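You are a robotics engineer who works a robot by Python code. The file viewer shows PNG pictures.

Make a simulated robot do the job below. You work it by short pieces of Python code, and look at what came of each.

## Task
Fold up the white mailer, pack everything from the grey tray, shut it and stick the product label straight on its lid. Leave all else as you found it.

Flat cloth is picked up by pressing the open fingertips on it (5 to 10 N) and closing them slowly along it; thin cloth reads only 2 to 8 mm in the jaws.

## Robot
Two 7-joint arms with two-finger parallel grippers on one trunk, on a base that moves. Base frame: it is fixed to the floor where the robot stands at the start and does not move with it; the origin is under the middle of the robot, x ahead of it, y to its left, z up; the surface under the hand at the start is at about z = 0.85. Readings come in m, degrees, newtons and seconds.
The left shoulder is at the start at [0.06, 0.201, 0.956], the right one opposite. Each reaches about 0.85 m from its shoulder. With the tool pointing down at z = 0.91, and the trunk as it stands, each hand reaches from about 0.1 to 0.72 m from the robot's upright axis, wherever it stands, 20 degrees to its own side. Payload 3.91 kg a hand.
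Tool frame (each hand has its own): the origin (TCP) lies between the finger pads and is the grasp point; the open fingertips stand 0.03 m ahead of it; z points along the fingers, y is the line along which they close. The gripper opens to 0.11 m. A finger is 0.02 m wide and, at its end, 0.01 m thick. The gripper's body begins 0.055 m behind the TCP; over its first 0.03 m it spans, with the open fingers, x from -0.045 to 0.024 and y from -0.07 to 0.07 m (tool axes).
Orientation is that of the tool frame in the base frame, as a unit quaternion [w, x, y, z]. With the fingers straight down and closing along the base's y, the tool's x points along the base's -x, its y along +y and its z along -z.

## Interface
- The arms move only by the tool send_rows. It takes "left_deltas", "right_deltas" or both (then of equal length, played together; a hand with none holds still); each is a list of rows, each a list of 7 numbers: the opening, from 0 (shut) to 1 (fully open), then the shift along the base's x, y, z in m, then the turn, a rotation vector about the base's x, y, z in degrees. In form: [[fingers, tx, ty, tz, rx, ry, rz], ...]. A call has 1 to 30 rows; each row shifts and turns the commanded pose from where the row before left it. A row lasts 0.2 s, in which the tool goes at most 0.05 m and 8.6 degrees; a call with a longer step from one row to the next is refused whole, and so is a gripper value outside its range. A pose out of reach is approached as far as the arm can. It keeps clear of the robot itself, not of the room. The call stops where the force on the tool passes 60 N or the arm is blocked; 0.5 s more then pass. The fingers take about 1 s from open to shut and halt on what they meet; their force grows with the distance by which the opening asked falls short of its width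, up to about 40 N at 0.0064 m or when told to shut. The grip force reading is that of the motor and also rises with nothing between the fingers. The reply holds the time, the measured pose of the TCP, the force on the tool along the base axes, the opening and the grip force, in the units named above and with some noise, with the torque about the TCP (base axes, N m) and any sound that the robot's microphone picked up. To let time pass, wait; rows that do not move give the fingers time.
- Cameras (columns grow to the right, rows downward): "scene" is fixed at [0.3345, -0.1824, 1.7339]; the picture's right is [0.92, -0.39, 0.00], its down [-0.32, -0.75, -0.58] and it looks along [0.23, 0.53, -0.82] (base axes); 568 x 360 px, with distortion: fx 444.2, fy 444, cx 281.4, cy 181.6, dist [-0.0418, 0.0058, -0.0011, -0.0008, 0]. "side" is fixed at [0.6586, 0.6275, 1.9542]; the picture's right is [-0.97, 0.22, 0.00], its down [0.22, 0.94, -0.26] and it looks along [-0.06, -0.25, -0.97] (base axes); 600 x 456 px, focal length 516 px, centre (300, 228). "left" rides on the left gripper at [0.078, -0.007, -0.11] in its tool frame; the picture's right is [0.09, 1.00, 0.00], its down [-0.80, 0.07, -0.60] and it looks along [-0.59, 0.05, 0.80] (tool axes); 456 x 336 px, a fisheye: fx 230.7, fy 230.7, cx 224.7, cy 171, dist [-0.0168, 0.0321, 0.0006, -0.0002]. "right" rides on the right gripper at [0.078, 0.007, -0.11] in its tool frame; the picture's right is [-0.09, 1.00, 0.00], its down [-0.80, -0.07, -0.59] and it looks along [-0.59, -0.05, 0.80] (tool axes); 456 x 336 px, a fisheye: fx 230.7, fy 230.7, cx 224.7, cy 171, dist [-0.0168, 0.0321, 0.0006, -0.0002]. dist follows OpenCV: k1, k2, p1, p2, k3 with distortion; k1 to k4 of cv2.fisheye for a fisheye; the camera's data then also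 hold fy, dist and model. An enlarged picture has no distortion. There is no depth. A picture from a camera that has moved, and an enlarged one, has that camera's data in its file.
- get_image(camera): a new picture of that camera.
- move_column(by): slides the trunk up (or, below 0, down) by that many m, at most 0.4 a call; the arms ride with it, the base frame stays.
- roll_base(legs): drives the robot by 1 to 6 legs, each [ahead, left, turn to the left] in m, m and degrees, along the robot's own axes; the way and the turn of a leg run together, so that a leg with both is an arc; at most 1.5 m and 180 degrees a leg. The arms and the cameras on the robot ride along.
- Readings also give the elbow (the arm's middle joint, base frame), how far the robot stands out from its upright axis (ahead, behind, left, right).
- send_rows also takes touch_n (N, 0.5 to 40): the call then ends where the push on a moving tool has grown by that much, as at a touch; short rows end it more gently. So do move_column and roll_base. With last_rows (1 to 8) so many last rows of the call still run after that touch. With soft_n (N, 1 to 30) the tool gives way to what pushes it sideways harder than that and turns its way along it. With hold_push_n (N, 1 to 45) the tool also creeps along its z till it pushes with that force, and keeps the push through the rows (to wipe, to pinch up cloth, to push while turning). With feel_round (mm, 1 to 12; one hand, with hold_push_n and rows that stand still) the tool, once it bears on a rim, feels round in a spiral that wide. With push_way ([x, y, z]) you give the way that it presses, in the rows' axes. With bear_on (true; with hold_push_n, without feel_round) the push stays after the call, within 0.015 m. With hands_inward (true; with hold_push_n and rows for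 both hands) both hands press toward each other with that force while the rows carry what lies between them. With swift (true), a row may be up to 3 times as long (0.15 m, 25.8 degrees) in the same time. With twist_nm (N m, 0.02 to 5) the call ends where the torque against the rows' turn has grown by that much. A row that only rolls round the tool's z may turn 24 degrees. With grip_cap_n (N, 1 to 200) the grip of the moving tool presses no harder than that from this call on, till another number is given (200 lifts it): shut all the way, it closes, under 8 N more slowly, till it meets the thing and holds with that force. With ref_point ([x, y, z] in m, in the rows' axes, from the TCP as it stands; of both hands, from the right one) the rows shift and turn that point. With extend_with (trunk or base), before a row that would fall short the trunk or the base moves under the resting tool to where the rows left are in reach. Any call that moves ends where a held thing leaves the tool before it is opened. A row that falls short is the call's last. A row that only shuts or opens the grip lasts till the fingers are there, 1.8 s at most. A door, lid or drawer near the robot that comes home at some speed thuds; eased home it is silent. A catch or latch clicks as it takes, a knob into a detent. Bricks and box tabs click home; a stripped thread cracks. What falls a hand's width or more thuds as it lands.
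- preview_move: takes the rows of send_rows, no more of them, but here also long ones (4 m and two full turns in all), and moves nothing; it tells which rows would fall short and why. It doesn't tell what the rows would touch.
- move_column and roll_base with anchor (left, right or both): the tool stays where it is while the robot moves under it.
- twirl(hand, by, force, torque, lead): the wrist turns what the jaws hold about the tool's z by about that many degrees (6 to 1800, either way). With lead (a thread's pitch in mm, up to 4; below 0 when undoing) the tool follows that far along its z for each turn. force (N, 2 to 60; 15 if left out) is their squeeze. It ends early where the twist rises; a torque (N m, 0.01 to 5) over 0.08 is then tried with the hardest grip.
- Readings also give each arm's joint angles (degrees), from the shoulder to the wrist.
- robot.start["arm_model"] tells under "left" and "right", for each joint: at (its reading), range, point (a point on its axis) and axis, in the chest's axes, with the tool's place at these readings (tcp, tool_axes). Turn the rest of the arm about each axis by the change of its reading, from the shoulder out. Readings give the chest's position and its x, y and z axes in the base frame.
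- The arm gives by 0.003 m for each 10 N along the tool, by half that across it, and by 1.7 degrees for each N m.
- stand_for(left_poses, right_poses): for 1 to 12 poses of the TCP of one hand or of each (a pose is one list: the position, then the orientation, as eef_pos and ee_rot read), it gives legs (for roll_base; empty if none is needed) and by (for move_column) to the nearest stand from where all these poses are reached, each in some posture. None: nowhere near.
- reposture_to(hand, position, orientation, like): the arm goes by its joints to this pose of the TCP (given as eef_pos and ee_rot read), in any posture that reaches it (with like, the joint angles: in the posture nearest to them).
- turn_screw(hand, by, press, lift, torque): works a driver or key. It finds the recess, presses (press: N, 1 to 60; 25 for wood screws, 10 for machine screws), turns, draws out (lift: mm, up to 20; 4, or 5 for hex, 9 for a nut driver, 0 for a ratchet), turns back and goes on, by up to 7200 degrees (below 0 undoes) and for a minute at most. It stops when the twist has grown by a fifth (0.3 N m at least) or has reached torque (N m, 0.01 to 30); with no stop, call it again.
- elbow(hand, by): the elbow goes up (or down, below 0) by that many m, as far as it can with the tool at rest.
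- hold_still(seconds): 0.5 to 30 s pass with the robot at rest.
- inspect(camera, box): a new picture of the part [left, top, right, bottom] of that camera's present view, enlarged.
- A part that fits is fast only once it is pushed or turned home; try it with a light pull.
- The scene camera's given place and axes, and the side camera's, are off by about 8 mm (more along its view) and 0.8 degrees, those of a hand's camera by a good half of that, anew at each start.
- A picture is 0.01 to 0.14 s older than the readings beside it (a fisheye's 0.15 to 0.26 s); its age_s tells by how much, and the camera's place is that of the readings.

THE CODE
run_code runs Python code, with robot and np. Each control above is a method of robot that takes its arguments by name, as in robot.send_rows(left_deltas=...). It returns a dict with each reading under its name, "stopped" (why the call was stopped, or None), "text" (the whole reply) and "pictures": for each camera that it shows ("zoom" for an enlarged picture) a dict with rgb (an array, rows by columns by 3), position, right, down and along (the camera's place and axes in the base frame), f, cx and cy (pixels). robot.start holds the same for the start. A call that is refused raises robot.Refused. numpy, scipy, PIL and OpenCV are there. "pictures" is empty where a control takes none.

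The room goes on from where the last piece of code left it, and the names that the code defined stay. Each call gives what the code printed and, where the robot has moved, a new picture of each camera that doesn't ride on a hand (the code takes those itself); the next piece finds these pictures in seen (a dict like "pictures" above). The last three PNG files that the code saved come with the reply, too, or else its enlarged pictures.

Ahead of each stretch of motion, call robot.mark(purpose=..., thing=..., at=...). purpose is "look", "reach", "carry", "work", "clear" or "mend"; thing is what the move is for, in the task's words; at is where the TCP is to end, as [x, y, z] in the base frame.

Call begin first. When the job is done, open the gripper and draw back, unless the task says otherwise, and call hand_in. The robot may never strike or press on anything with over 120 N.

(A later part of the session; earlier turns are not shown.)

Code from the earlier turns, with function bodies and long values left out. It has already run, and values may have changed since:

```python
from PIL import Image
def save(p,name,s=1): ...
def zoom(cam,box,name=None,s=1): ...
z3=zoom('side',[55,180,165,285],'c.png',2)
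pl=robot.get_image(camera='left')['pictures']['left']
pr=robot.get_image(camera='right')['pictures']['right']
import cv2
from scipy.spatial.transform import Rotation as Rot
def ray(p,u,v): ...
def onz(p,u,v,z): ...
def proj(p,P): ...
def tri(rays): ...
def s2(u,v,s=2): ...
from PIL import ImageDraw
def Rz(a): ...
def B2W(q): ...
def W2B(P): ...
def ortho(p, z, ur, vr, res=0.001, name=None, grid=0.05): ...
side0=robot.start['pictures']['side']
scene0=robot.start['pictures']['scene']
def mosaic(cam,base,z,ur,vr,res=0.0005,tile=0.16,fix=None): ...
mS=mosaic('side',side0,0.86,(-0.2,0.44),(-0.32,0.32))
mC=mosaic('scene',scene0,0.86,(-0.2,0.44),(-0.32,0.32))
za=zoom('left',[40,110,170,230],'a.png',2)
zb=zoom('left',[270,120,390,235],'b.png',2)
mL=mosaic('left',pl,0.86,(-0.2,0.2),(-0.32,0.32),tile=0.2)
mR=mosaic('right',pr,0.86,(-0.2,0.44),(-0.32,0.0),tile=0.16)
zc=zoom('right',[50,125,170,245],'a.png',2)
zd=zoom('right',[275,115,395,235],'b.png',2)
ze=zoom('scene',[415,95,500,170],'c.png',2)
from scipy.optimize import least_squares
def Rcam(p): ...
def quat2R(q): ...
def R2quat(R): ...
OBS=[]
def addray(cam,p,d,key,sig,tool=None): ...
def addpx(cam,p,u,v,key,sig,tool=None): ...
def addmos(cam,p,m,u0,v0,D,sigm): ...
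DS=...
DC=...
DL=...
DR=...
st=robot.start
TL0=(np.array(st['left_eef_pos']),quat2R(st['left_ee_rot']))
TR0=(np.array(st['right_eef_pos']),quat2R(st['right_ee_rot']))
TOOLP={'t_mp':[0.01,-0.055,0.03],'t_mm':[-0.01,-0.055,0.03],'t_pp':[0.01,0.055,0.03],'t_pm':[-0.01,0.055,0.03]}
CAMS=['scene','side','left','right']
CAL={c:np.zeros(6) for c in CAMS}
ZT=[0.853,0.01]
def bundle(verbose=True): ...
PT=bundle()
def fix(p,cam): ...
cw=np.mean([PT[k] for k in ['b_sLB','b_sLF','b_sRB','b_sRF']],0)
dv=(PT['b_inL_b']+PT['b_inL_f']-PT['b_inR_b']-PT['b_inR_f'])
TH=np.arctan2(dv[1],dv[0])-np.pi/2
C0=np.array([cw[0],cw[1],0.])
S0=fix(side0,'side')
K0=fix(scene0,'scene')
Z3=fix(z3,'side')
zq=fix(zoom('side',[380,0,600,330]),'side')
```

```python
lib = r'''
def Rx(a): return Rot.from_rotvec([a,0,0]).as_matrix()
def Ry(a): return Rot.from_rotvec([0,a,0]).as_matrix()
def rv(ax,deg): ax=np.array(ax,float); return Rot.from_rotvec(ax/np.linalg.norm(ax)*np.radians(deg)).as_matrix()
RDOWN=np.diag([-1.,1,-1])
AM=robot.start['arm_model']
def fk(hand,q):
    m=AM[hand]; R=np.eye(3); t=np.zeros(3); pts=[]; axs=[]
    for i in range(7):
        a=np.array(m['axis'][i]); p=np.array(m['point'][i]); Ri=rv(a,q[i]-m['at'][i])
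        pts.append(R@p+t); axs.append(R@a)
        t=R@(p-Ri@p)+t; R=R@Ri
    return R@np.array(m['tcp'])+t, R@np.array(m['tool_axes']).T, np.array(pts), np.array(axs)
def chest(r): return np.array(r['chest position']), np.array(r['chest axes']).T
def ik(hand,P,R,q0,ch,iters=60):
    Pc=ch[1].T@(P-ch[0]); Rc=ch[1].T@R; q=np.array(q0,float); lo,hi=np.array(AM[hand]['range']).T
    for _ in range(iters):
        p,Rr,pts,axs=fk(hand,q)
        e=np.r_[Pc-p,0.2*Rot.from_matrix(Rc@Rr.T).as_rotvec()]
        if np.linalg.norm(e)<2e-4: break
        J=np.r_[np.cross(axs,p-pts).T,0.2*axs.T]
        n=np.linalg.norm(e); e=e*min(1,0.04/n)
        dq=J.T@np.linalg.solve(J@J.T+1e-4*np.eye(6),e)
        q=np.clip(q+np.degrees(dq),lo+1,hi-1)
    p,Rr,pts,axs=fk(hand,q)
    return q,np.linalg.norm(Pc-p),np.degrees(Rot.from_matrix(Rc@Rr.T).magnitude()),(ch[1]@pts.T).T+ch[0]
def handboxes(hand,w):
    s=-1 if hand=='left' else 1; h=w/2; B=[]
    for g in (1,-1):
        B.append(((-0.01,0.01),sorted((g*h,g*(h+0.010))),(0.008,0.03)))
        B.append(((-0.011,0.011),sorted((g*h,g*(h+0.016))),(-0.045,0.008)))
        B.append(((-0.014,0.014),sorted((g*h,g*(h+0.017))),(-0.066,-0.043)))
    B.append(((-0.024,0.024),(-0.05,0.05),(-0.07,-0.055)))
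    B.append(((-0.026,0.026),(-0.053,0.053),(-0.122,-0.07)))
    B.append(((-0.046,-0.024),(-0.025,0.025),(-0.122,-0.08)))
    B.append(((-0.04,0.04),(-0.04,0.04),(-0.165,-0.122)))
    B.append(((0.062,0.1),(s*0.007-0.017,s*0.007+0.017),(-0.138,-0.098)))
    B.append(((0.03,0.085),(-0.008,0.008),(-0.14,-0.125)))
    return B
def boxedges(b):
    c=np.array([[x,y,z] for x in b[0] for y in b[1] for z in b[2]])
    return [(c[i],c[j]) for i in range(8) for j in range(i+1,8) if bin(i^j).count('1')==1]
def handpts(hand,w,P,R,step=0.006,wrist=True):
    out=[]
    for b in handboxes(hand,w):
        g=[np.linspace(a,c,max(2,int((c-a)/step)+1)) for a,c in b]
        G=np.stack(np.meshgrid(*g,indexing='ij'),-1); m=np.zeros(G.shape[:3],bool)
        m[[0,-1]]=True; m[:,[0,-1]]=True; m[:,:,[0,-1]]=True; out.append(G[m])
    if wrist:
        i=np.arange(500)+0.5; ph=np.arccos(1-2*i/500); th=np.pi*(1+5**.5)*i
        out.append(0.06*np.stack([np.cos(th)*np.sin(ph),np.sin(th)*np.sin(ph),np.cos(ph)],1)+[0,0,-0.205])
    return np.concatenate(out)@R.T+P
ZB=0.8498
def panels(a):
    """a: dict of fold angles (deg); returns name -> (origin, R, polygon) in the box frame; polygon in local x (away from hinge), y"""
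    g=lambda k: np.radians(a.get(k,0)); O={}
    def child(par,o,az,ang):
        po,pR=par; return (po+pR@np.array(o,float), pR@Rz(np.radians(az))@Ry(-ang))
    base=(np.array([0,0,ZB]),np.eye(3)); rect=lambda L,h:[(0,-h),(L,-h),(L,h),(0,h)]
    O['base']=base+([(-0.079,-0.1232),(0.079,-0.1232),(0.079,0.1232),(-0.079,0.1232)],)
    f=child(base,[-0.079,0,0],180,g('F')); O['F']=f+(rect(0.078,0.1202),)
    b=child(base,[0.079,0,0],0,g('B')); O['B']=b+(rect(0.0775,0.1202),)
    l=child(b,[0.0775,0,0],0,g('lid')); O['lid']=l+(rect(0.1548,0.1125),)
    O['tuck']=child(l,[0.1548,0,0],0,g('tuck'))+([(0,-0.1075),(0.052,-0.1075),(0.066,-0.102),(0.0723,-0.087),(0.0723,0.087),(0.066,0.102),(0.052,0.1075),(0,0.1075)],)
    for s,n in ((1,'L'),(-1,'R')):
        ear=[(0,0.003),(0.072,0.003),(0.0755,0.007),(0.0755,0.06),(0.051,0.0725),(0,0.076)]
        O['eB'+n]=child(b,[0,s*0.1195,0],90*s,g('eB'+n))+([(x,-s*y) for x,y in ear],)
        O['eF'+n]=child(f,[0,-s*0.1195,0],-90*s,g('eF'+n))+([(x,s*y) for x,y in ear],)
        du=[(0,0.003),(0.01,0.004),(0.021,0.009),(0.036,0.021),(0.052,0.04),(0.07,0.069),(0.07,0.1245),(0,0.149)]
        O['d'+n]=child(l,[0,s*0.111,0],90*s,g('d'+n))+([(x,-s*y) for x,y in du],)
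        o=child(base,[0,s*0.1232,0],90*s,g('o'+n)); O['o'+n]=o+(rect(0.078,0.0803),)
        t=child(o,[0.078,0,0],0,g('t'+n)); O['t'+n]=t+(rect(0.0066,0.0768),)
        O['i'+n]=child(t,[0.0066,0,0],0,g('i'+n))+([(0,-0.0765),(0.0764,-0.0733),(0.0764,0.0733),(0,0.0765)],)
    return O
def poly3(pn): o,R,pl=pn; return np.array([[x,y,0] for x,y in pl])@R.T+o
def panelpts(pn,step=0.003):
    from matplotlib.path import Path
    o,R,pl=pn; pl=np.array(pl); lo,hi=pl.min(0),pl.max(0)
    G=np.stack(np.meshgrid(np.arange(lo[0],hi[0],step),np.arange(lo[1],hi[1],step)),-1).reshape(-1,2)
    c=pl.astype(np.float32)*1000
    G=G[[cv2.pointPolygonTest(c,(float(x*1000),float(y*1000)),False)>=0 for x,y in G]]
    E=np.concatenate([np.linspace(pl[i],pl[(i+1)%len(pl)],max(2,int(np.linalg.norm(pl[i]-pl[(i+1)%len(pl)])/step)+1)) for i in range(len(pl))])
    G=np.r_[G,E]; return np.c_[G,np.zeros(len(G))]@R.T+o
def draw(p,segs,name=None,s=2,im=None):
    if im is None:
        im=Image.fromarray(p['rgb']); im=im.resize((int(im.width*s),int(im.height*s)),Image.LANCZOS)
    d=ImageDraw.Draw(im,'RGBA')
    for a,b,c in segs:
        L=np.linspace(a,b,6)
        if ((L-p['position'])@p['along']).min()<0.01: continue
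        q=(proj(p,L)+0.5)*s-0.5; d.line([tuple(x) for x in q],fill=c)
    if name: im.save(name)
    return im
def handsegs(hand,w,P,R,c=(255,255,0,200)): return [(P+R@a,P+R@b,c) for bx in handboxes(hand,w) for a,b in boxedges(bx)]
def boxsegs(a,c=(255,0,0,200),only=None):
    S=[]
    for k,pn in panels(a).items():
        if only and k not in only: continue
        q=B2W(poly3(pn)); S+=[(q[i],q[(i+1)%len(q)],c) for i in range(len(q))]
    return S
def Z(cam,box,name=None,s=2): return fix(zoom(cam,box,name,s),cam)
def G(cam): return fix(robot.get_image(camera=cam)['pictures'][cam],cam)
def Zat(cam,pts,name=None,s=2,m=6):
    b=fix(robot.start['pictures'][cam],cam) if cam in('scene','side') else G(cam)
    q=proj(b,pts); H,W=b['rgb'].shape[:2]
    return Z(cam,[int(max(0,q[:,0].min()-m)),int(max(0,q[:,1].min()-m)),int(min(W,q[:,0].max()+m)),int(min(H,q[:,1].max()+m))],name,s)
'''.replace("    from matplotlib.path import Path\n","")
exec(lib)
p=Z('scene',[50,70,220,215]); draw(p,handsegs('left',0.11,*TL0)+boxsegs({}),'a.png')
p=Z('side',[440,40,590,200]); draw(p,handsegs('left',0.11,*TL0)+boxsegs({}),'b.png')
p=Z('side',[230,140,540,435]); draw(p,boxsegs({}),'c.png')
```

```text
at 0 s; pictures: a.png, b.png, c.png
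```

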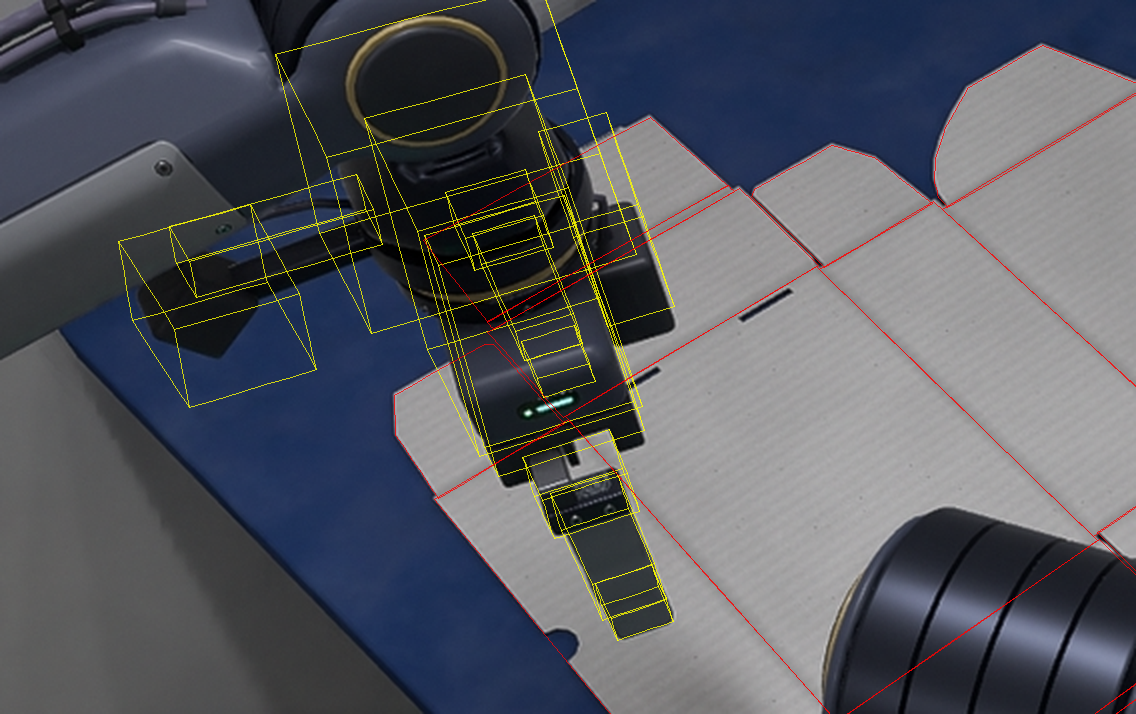

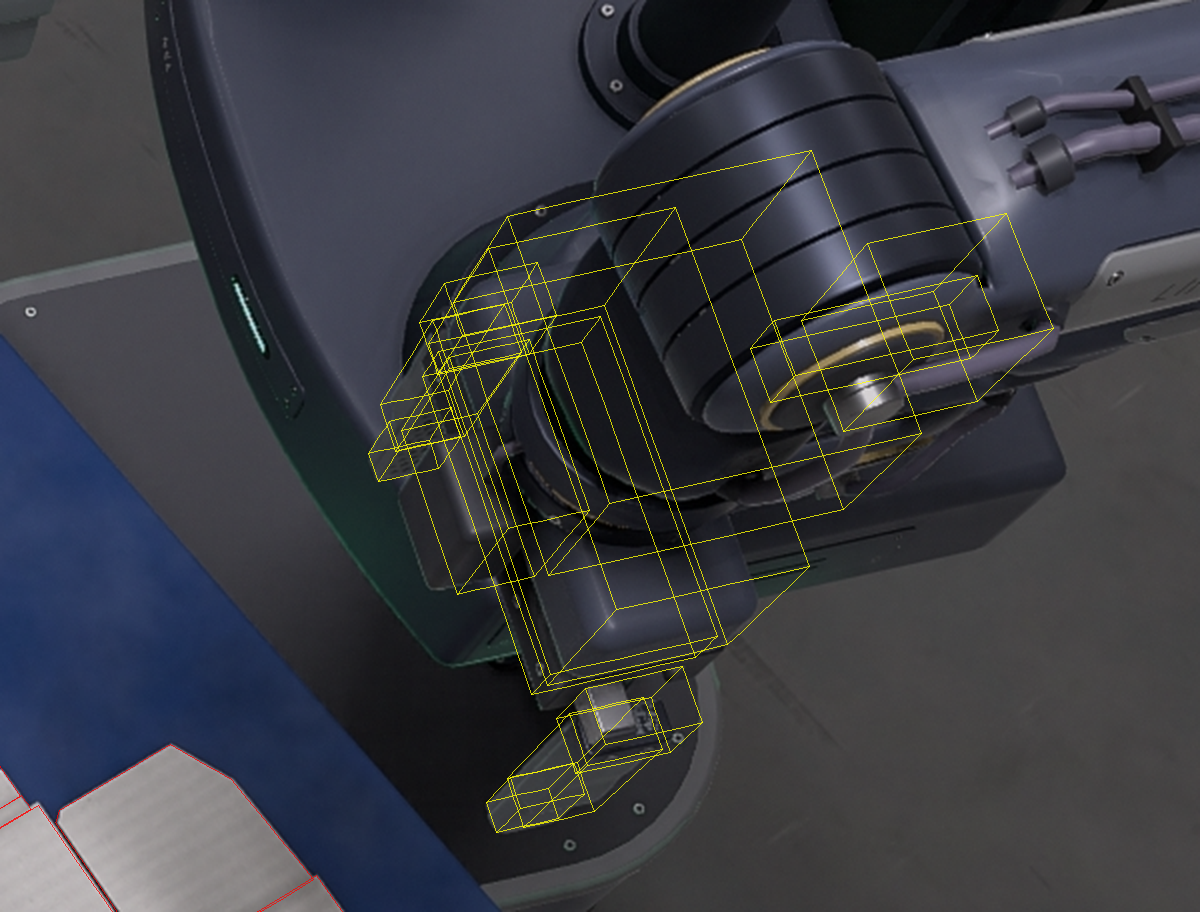

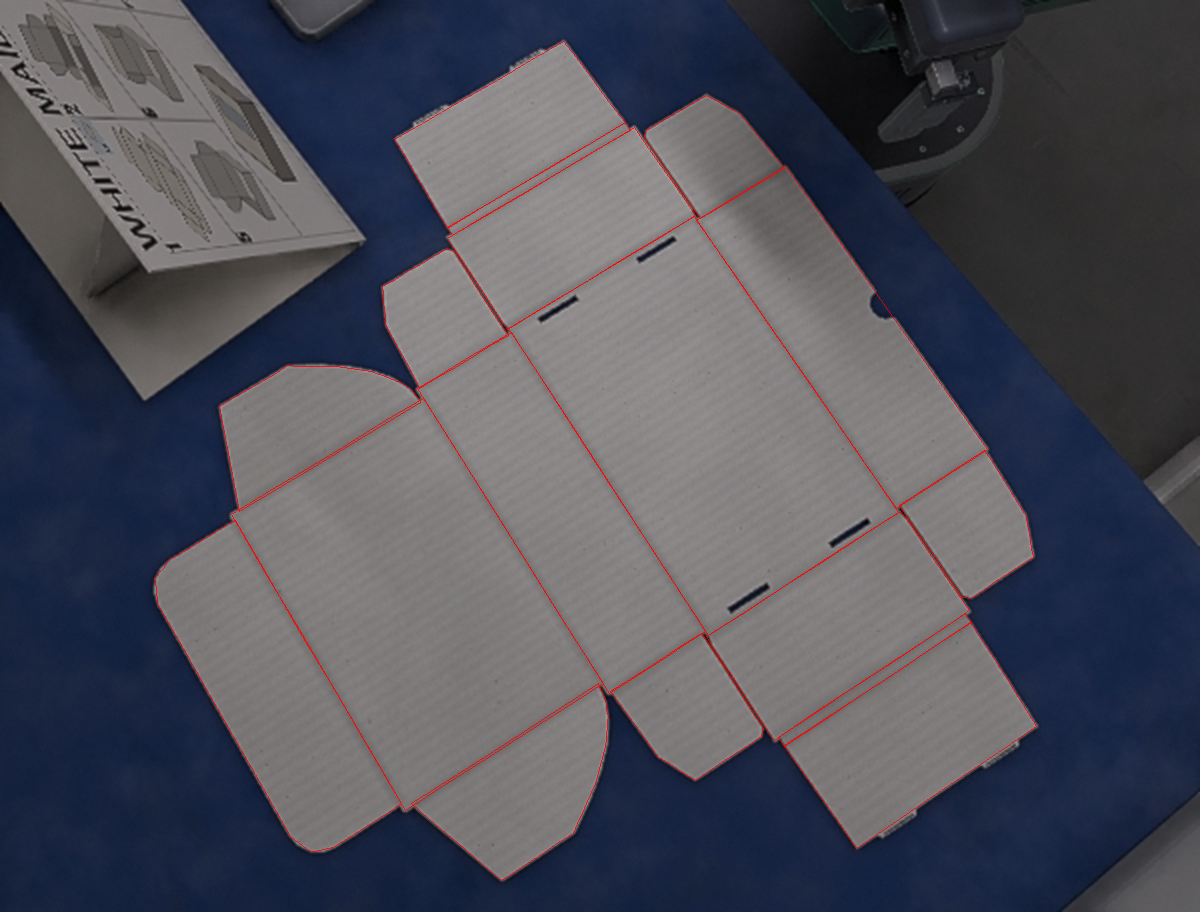

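```python
lib2 = r'''
from scipy.spatial import cKDTree
from scipy.spatial.transform import Slerp
H2=('left','right')
def tool(yaw,az=0,lean=0): return rv([-np.sin(np.radians(az)),np.cos(np.radians(az)),0],lean)@Rz(np.radians(yaw))@RDOWN
def at(pt,R,tp=(0,0,0.03)): 
    """world pose with the tool point tp at the box-frame point pt, R in the box frame"""
    return (B2W(np.array(pt,float)-R@np.array(tp,float)), Rz(TH)@R)
def meas(h,r=None): r=r or LAST; return (np.array(r[h+'_eef_pos']),quat2R(r[h+'_ee_rot']))
def tipB(h,tp=(0,0,0.03),r=None): P,R=meas(h,r); return W2B(P+R@np.array(tp,float))
def FB(h,r=None): return Rz(-TH)@np.array((r or LAST)[h+'_contact_force'])
def interp(a,b,t):
    return (a[0]+(b[0]-a[0])*t, Rot.from_rotvec(Rot.from_matrix(b[1]@a[1].T).as_rotvec()*t).as_matrix()@a[1], a[2]+(b[2]-a[2])*t)
def dense(W,blend=0.03):
    """W: list of (P,R,w); corners are rounded over blend metres"""
    if len(W)==1: return [W[0],W[0]]
    L=[max(np.linalg.norm(b[0]-a[0]),0.1*Rot.from_matrix(b[1]@a[1].T).magnitude(),1e-6) for a,b in zip(W,W[1:])]
    out=[W[0]]; t0=0
    for i in range(len(L)):
        t1=1 if i==len(L)-1 else 1-min(0.5,blend/L[i])
        out+=[interp(W[i],W[i+1],t) for t in np.linspace(t0,t1,9)[1:]]
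        if i<len(L)-1:
            t0=min(0.5,blend/L[i+1]); a=out[-1]; c=interp(W[i+1],W[i+2],t0)
            out+=[interp(interp(a,W[i+1],t),interp(W[i+1],c,t),t) for t in np.linspace(0,1,7)[1:]]
    return out
def cost(D,v,wd):
    return np.r_[0,np.cumsum([max(np.linalg.norm(b[0]-a[0])/v,np.degrees(Rot.from_matrix(b[1]@a[1].T).magnitude())/wd,abs(b[2]-a[2])/0.02,1e-9) for a,b in zip(D,D[1:])])]
def resample(D,c,n,ease=True):
    wts=np.ones(n)
    if ease and n>=4: wts[0]=0.5; wts[-1]=0.5
    s=np.cumsum(wts)/wts.sum()*c[-1]; out=[]
    for x in s:
        i=min(max(np.searchsorted(c,x-1e-12),1),len(c)-1); out.append(interp(D[i-1],D[i],min(1,(x-c[i-1])/(c[i]-c[i-1]))))
    return out
CMD={}
def sync(h,comp=False):
    P,R=meas(h)
    if comp:
        F=np.array(LAST[h+'_contact_force']); z=R[:,2]; Fz=(F@z)*z; P=P-Fz*0.0003-(F-Fz)*0.00015
    CMD[h]=(P,R,CMD[h][2] if h in CMD else 0.11)
def plan(left=None,right=None,v=0.04,wd=7.5,blend=0.03,ease=True,nmin=1):
    Ds={}
    for h,W in (('left',left),('right',right)):
        if W is None: continue
        full=[CMD[h]]
        for x in W: full.append((np.array(x[0],float),x[1],x[2] if len(x)>2 else full[-1][2]))
        D=dense(full,blend); Ds[h]=(D,cost(D,v,wd))
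    n=max(nmin,int(np.ceil(max(c[-1] for D,c in Ds.values())-1e-6)))
    if ease and n>=3: n+=1
    return {h:resample(D,c,n,ease) for h,(D,c) in Ds.items()}
def torows(h,S,start=None):
    prev=start or CMD[h]; rows=[]
    for x in S:
        rows.append([float(np.clip(x[2]/0.11,0,1))]+[float(a) for a in x[0]-prev[0]]+[float(a) for a in np.degrees(Rot.from_matrix(x[1]@prev[1].T).as_rotvec())]); prev=x
    return rows
def short(r):
    keep=[l for l in r['text'].split('\n') if not any(l.startswith(k) for k in ('left_','right_','trunk','robot x','stands','chest','t:'))]
    return ' | '.join(keep)
def status(hs=H2):
    for h in hs:
        print(h,'tipB',tipB(h),'F',np.round(FB(h),1),'T',np.round(Rz(-TH)@np.array(LAST[h+'_wrist_torque']),2),'w',LAST[h+'_gripper_width'],'gf',LAST[h+'_finger_force'],'err mm',np.round(Rz(-TH)@(meas(h)[0]-CMD[h][0])*1000,1),'%.1fdeg'%np.degrees(Rot.from_matrix(meas(h)[1]@CMD[h][1].T).magnitude()),'elb',np.round(W2B(LAST[h+'_elbow']),3),'q',np.round(LAST[h+'_joint angles']).astype(int))
def run(S,quiet=False,**kw):
    global LAST
    n=len(next(iter(S.values())))
    for i in range(0,n,30):
        a={h+'_deltas':torows(h,s[i:i+30]) for h,s in S.items()}
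        LAST=robot.send_rows(**a,**kw)
        for h,s in S.items():
            CMD[h]=s[i:i+30][-1]
            if LAST['stopped'] or 'hold_push_n' in kw or 'soft_n' in kw: sync(h,True)
        tx=short(LAST)
        if tx or LAST['stopped']: print('t',LAST['t'],'stopped:',LAST['stopped'],'|',tx)
        if LAST['stopped']: break
    if not quiet: status(list(S))
    return LAST
def mark(purpose,thing,pose): robot.mark(purpose=purpose,thing=thing,at=[float(x) for x in (pose[0] if isinstance(pose,tuple) else pose)])
def standpts():
    c=np.array([[0.1318,-0.2285,0.853],[0.2843,-0.2159,1.111],[0.3202,-0.6322,1.115],[0.170,-0.646,0.853]])
    a,b=np.meshgrid(np.linspace(0,1,40),np.linspace(0,1,50)); a=a.ravel()[:,None]; b=b.ravel()[:,None]
    return (c[0]*(1-a)+c[1]*a)*(1-b)+(c[3]*(1-a)+c[2]*a)*b
STAND=cKDTree(standpts())
def armpts(pts):
    return np.r_[np.linspace(pts[1],pts[3],12),np.linspace(pts[3],pts[5],12)]
def check(S,ang=None,ch=None,q0=None,skip=(),every=1,verbose=True):
    n=len(next(iter(S.values()))); ch=ch or chest(LAST); q={h:(q0[h] if q0 else LAST[h+'_joint angles']) for h in H2}; res={}
    def upd(k,v,i):
        if k not in res or v<res[k][0]: res[k]=(round(float(v),4),i)
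    trees=None
    for i in range(n):
        if ang is not None and (trees is None or callable(ang)):
            trees={k:cKDTree(panelpts(pn,0.004)) for k,pn in panels(ang(i) if callable(ang) else ang).items() if k not in skip}
        pts={}; arms={}
        for h in H2:
            x=S[h][i] if h in S else CMD[h]
            q[h],ep,er,jp=ik(h,x[0],x[1],q[h],ch); arms[h]=W2B(armpts(jp))
            pts[h]=W2B(handpts(h,x[2],x[0],x[1]))
            if h not in S: continue
            upd(h+' -ikerr',-ep,i); lo,hi=np.array(AM[h]['range']).T; m=np.minimum(q[h]-lo,hi-q[h]); upd(h+' jmargin',m.min(),(i,int(m.argmin())+1))
            upd(h+' wall',min((0.402+0.0734*pts[h][:,0]-pts[h][:,1]).min(),(0.402+0.0734*arms[h][:,0]-arms[h][:,1]).min()-0.065),i)
            upd(h+' stand',min(STAND.query(pts[h])[0].min(),STAND.query(arms[h])[0].min()-0.06),i); upd(h+' table',pts[h][:,2].min()-ZTAB,i)
            if trees:
                for k,t in trees.items():
                    d=min(t.query(pts[h],distance_upper_bound=0.02)[0].min(),t.query(arms[h][12:])[0].min()-0.055)
                    if d<0.012: upd(h+' '+k,d,i)
        upd('hand-hand',cKDTree(pts['left']).query(pts['right'])[0].min(),i)
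        upd('arm-arm',cKDTree(arms['left']).query(arms['right'])[0].min()-0.11,i)
    if verbose: print(n,'rows',res); print({h:np.round(q[h]).astype(int) for h in S})
    return q
def preview(S):
    n=len(next(iter(S.values())))
    k=int(np.ceil(n/30)); S2={h:s[::-1][::k][::-1] for h,s in S.items()}
    r=robot.preview_move(**{h+'_deltas':torows(h,s) for h,s in S2.items()}); print('preview:',r['text'])
'''
exec(lib2)
ZTAB=0.8483
LAST=robot.start
for h in H2: sync(h)
# planned stand
STB=np.array([-0.44,-0.085,0]); STW=B2W(STB); HD=TH+np.radians(6)
RH=tool(90,-90,25); RL=tool(-90,180,3)
holdA=at([0.03,-0.045,0.851],RH,(0.01,0,0.03)); liftA=at([-0.165,0.03,ZTAB],RL,(0,-0.055,0.03))
def up(p,dz): return (p[0]+[0,0,dz],)+tuple(p[1:])
def back(p): return (Rz(-HD)@(p[0]-STW)+[0.0004,0.0028,0],Rz(-HD)@p[1])
preL=back(up(liftA,0.13)); preR=back(up(holdA,0.13))
S=plan(left=[preL+(0.11,)],right=[preR+(0.06,)])
q=check(S); preview(S); print(preL[0],preR[0],STW,np.degrees(HD))
chN=(STW+[0,0,0.9562],Rz(HD))
for h,p in (('left',liftA),('right',holdA)):
    qq,ep,er,jp=ik(h,*p,q[h],chN); print(h,np.round(qq),ep,W2B(jp[3]))
```

```text
14 rows {'left -ikerr': (-0.0, 13), 'left jmargin': (14.3737, (0, 6)), 'left wall': (0.3653, 3), 'left stand': (0.2809, 11), 'left table': (0.1295, 13), 'right -ikerr': (-0.0001, 0), 'right jmargin': (15.9818, (0, 6)), 'right wall': (0.7559, 0), 'right stand': (0.2268, 13), 'right table': (0.1327, 13), 'hand-hand': (0.0577, 13), 'arm-arm': (0.1151, 13)}
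{'left': array([-19,   9,  19, 106, -21,  77, -51]), 'right': array([-16,  27,  12,  84,  -2,  65, -57])}
preview: every row is in reach
[0.339  0.0828 1.0111] [ 0.4716 -0.0101  1.0124] [-0.0157  0.2918  0.    ] 24.10388190451826
left [-17.  20.  15. 121. -30.  52. -44.] 8.527886473392078e-07 [-0.3025  0.2087  1.2674]
right [-11.  35.  10.  97.  -3.  44. -63.] 0.00018040107955573698 [-0.1641 -0.3197  1.2288]
at 0 s; pictures: scene, side
```

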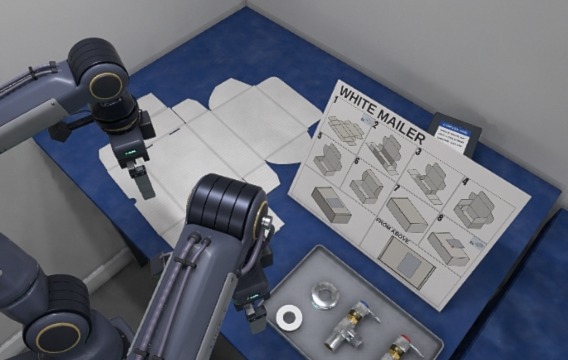

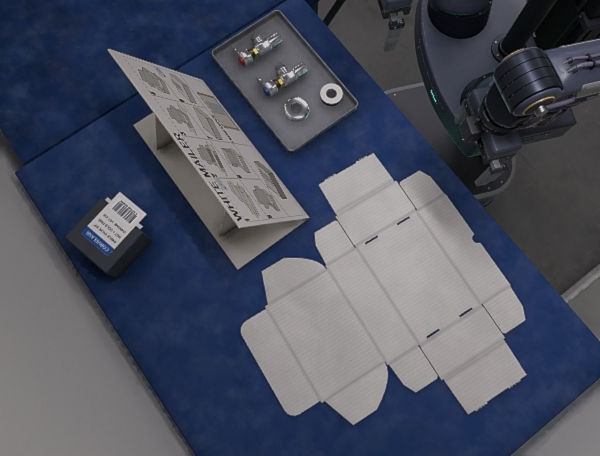

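```python
tray_side=Z('side',[220,20,355,130]); tray_scene=Z('scene',[265,265,440,360]); tray_right=Z('right',[125,95,265,220])
mark('reach','white mailer',up(liftA,0.13))
run(S)
d=Rz(-HD/2)@(STW-[0.0004,0.0028,0])/(np.sin(HD/2)/(HD/2))
LAST=robot.roll_base(legs=[[float(d[0]),float(d[1]),float(np.degrees(HD))]])
print(LAST['text'])
for h in H2: sync(h)
status()
```

```text
t 4.5 stopped: None | left joints allow a turn about the tool's z of: [120.0, -220.0] | right joints allow a turn about the tool's z of: [270.0, -150.0]
left tipB [-0.1661 -0.396   0.982 ] F [0.3 0.  0.5] T [ 0.05 -0.03  0.02] w 0.1098 gf 0.0 err mm [ 0.3 -1.3  0.9] 0.3deg elb [-0.316 -0.118  1.274] q [-19   9  20 106 -20  77 -51]
right tipB [-0.0641 -0.5118  0.9847] F [-0.7  0.5 -0.2] T [-0.01 -0.02 -0.04] w 0.0599 gf 0.0 err mm [ 1.3  0.  -0.5] 0.1deg elb [-0.401 -0.686  1.255] q [-16  27  12  85  -2  65 -57]
t: 6.6
left_eef_pos: [0.2631, 0.4991, 1.012]
left_ee_rot: [0.018, 0.589, 0.808, 0.019]
left_contact_force: [-0.1, -1.6, -0.3]
left_wrist_torque: [0.0, 0.01, -0.04]
left_gripper_width: 0.1098
left_finger_force: 0.0
left_joint angles: [-19.4, 9.0, 19.6, 105.8, -20.5, 76.8, -50.8]
left_elbow: [-0.0358, 0.6068, 1.2796]
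right_eef_pos: [0.4224, 0.4697, 1.0111]
right_ee_rot: [-0.128, 0.789, -0.575, -0.176]
right_contact_force: [-0.3, 0.1, -0.5]
right_wrist_torque: [-0.02, 0.02, 0.03]
right_gripper_width: 0.0599
right_finger_force: 0.2
right_joint angles: [-15.6, 26.6, 12.3, 84.6, -2.4, 64.8, -57.1]
right_elbow: [0.2839, 0.1271, 1.2533]
trunk travel left (down, up): [-0.4, 0.19]
robot x, y, heading: [-0.0151, 0.2885, 23.8]
stands out: [0.528, 0.287, 0.373, 0.342]
chest position: [-0.0132, 0.2881, 0.9563]
chest axes: [[0.9139, 0.4059, -0.0016], [-0.4059, 0.9139, 0.0006], [0.0017, 0.0001, 1.0]]
left tipB [-0.109   0.0252  0.982 ] F [-0.6 -1.5 -0.3] T [ 0.    0.01 -0.04] w 0.1098 gf 0.0 err mm [0. 0. 0.] 0.0deg elb [-0.361  0.221  1.28 ] q [-19   9  20 106 -20  77 -51]
right tipB [ 0.0317 -0.0393  0.9839] F [-0.3  0.2 -0.5] T [-0.01  0.03  0.03] w 0.0599 gf 0.2 err mm [0. 0. 0.] 0.0deg elb [-0.206 -0.335  1.253] q [-16  27  12  85  -2  65 -57]
at 7 s; pictures: scene, side, 085_zoom.png, 086_zoom.png, 087_zoom.png
```

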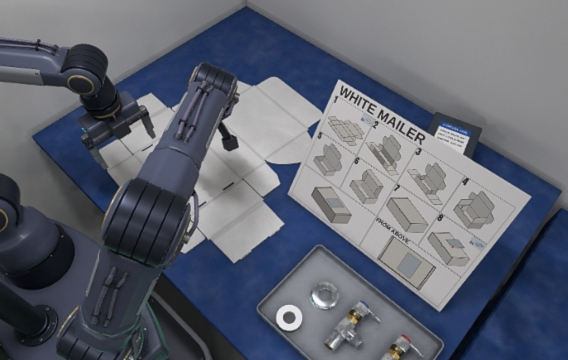

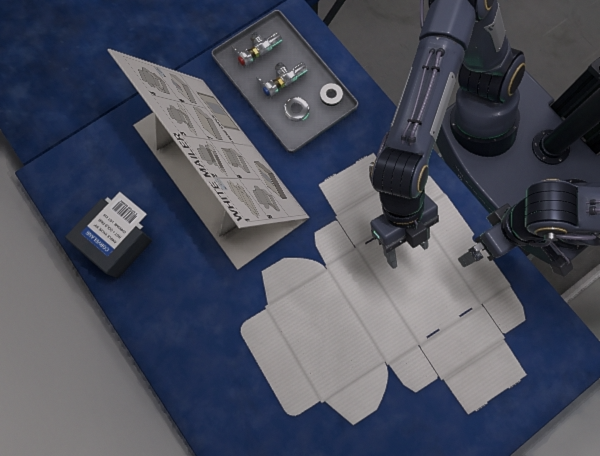

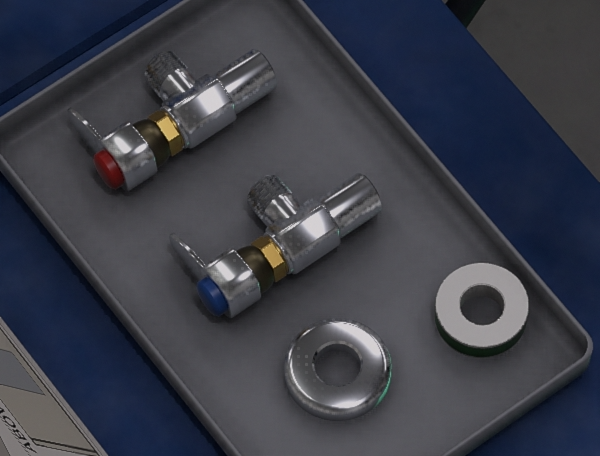

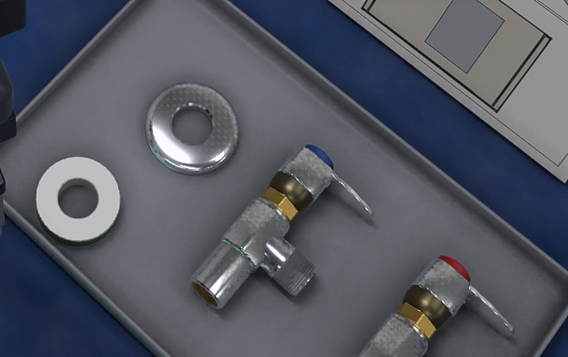

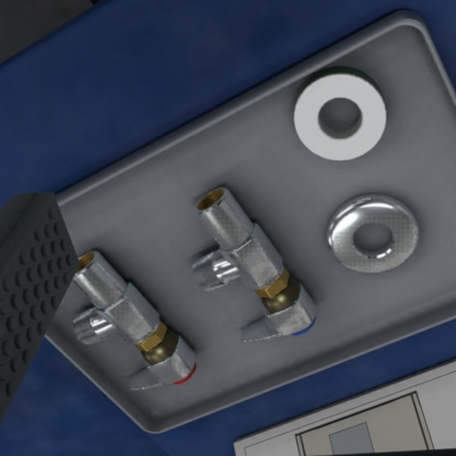

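```python
pL=G('left'); pR=G('right')
zL=Z('left',[90,20,360,230]); zR=Z('right',[90,20,360,230])
draw(zL,boxsegs({}),'a.png',2.4); draw(zR,boxsegs({}),'b.png',2.4)
p=Z('side',[350,190,540,300]); draw(p,handsegs('left',0.11,*meas('left'))[:72]+handsegs('right',0.06,*meas('right'))[:72]+boxsegs({}),'c.png')
```

```text
at 7 s; pictures: a.png, b.png, c.png
```

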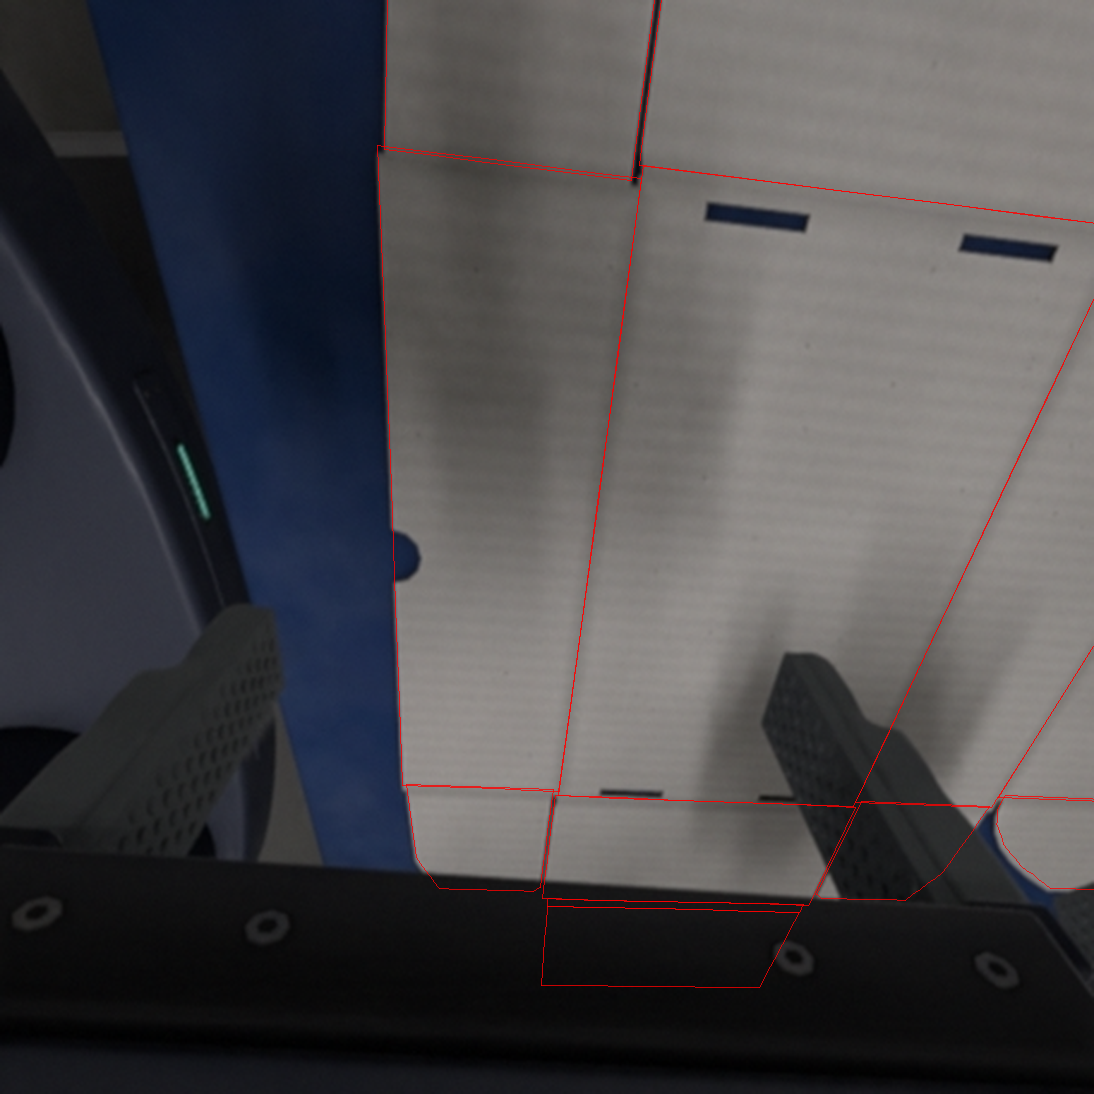

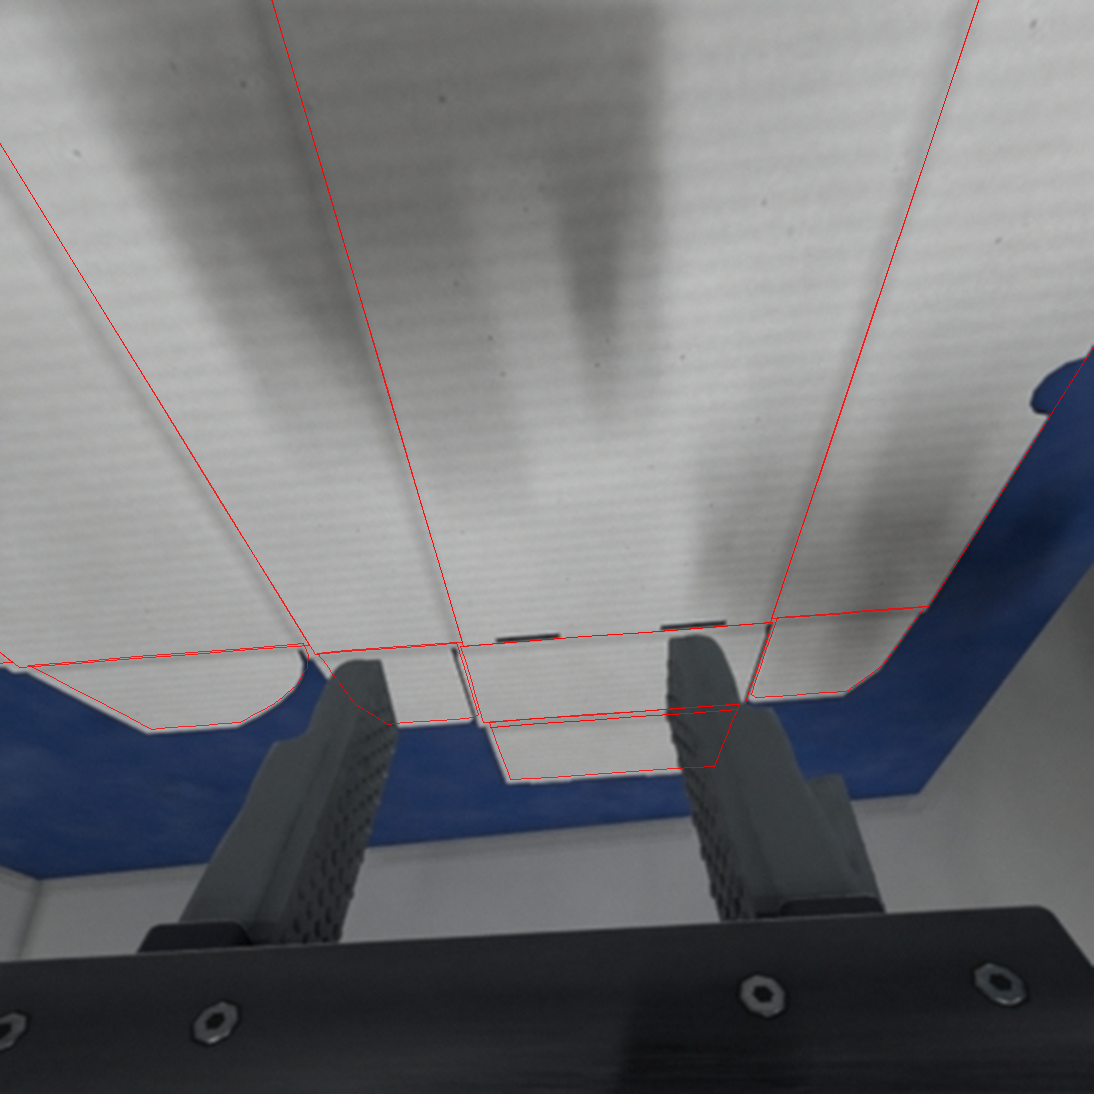

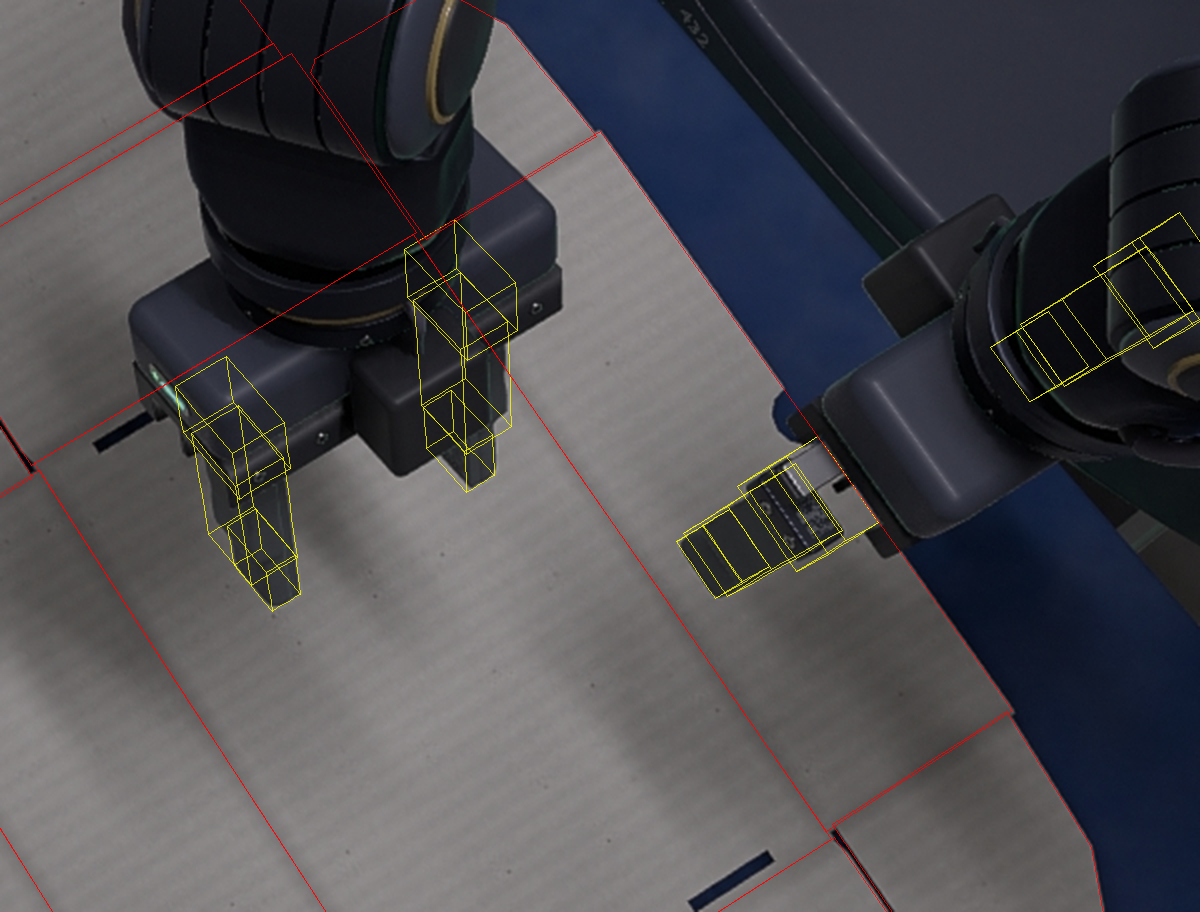

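```python
mark('reach','white mailer',liftA)
S=plan(left=[up(liftA,0.008)],right=[up(holdA,0.005)])
run(S)
mark('work','white mailer',holdA)
try:
    run({'right':[CMD['right']]*10},hold_push_n=25,bear_on=True,push_way=[0,0,-1])
    print(LAST['text'])
except robot.Refused as e: print('refused',e)
print(tipB('right',(0.01,0,0.03)))
```

```text
t 8.6 stopped: None | left joints allow a turn about the tool's z of: [160.0, -300.0] | right joints allow a turn about the tool's z of: [280.0, -150.0]
left tipB [-0.1111  0.0297  0.8605] F [-0.3 -0.2  0.2] T [-0.02  0.02 -0.02] w 0.1098 gf 0.0 err mm [-1.  -0.4  1.4] 0.2deg elb [-0.31   0.208  1.268] q [-17  18  16 121 -29  54 -45]
right tipB [ 0.0285 -0.0362  0.8622] F [ 0.3  0.5 -0.6] T [ 0.03 -0.04  0.  ] w 0.0599 gf 0.0 err mm [-1.5 -0.4  1.9] 0.3deg elb [-0.167 -0.328  1.232] q [-11  34  11  97  -4  45 -62]
t 11.0 stopped: None | right joints allow a turn about the tool's z of: [280.0, -150.0]
right tipB [ 0.0295 -0.0367  0.8578] F [-2.5 -2.1 23.8] T [0.02 0.16 0.04] w 0.0599 gf 0.1 err mm [-0.4 -1.8  6.6] 0.0deg elb [-0.165 -0.326  1.23 ] q [-10  35  12  97  -4  44 -62]
t: 11.0
left_eef_pos: [0.2595, 0.5021, 0.8902]
left_ee_rot: [0.015, 0.587, 0.809, 0.022]
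left_contact_force: [-0.7, 0.0, -1.0]
left_mean force: [0.06, 0.07, -0.02]
left_wrist_torque: [0.0, 0.0, 0.01]
left_gripper_width: 0.1098
left_finger_force: 0.0
left_joint angles: [-17.0, 17.8, 15.5, 120.8, -29.1, 54.0, -44.6]
left_elbow: [0.0122, 0.6117, 1.2694]
right_eef_pos: [0.4194, 0.4713, 0.8849]
right_ee_rot: [-0.131, 0.788, -0.574, -0.178]
right_contact_force: [-1.7, -2.8, 23.8]
right_mean force: [-1.29, -2.47, 20.1]
right_still pressing with: 25
right_wrist_torque: [-0.03, 0.16, 0.04]
right_gripper_width: 0.0599
right_finger_force: 0.1
right_joint angles: [-10.5, 35.0, 11.5, 97.3, -3.5, 43.9, -62.3]
right_elbow: [0.3203, 0.1479, 1.2295]
right joints allow a turn about the tool's z of: [280.0, -150.0]
trunk travel left (down, up): [-0.4, 0.19]
robot x, y, heading: [-0.0151, 0.2884, 23.8]
stands out: [0.526, 0.287, 0.356, 0.333]
chest position: [-0.014, 0.2878, 0.9557]
chest axes: [[0.9141, 0.4055, -0.0003], [-0.4055, 0.9141, 0.0], [0.0003, 0.0001, 1.0]]
[ 0.0294 -0.0457  0.8535]
at 11 s; pictures: scene, side
```

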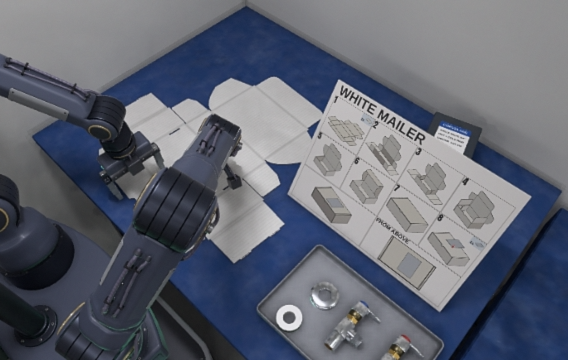

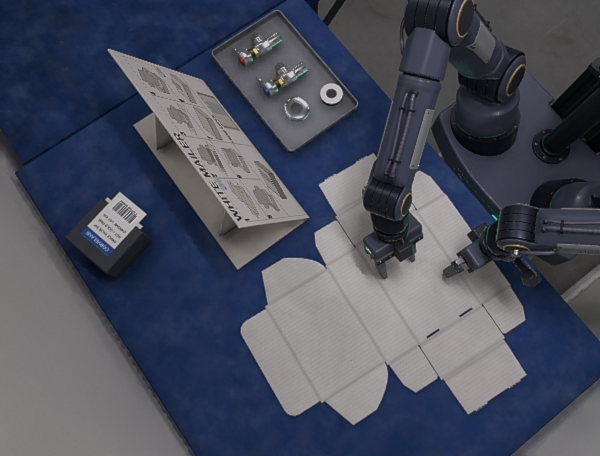

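```python
def mv(h,d,v=0.04,**kw):
    P,R,w=CMD[h]; return plan(**{h:[(P+Rz(TH)@np.array(d,float),R,w)]},v=v,ease=False,**kw)
mark('reach','white mailer',liftA)
run(mv('left',[0,0,-0.010],v=0.001),touch_n=3)
print(LAST['text'])
print(tipB('left',(0,-0.055,0.03)),tipB('left',(0,-0.065,0.03)),tipB('left',(0,0.055,0.03)))
zL=Z('left',[60,90,200,220]); draw(zL,boxsegs({}),'a.png',2.4)
```

```text
t 13.1 stopped: stopped in row 8 (left hand): the force on the tool changed by as much as was asked; the commanded pose now lies on the row's line, as far along as the tool got | left joints allow a turn about the tool's z of: [160.0, -300.0] | stopped in row 8 (left hand): the force on the tool changed by as much as was asked; the commanded pose now lies on the row's line, as far along as the tool got
left tipB [-0.1092  0.0308  0.8521] F [ 1.2 -0.5  1. ] T [-0.02  0.15 -0.01] w 0.1098 gf 0.0 err mm [ 0.2 -0.1  0.3] 0.0deg elb [-0.305  0.209  1.268] q [-17  19  15 121 -30  53 -44]
t: 13.1
left_eef_pos: [0.2612, 0.5042, 0.8821]
left_ee_rot: [0.015, 0.587, 0.809, 0.022]
left_contact_force: [1.3, -0.1, 1.0]
left_wrist_torque: [-0.07, 0.14, -0.01]
left_gripper_width: 0.1098
left_finger_force: 0.0
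left_joint angles: [-16.8, 18.7, 15.2, 121.1, -29.7, 52.9, -44.3]
left_elbow: [0.0212, 0.6131, 1.2685]
right_eef_pos: [0.4194, 0.4712, 0.8849]
right_ee_rot: [-0.131, 0.788, -0.574, -0.178]
right_contact_force: [-2.1, -2.7, 23.8]
right_still pressing with: 25
right_wrist_torque: [-0.03, 0.17, 0.08]
right_gripper_width: 0.0599
right_finger_force: 0.1
right_joint angles: [-10.5, 35.0, 11.6, 97.4, -3.5, 43.9, -62.3]
right_elbow: [0.3203, 0.1479, 1.2295]
left joints allow a turn about the tool's z of: [160.0, -300.0]
trunk travel left (down, up): [-0.4, 0.19]
robot x, y, heading: [-0.0151, 0.2884, 23.8]
stands out: [0.526, 0.287, 0.354, 0.333]
chest position: [-0.0141, 0.2877, 0.9558]
chest axes: [[0.9141, 0.4055, -0.0003], [-0.4055, 0.9141, 0.0001], [0.0003, 0.0, 1.0]]
stopped in row 8 (left hand): the force on the tool changed by as much as was asked; the commanded pose now lies on the row's line, as far along as the tool got
[-0.1641  0.0309  0.8492] [-0.1741  0.0309  0.8487] [-0.0543  0.0308  0.8551]
at 13 s; pictures: scene, side, a.png
```

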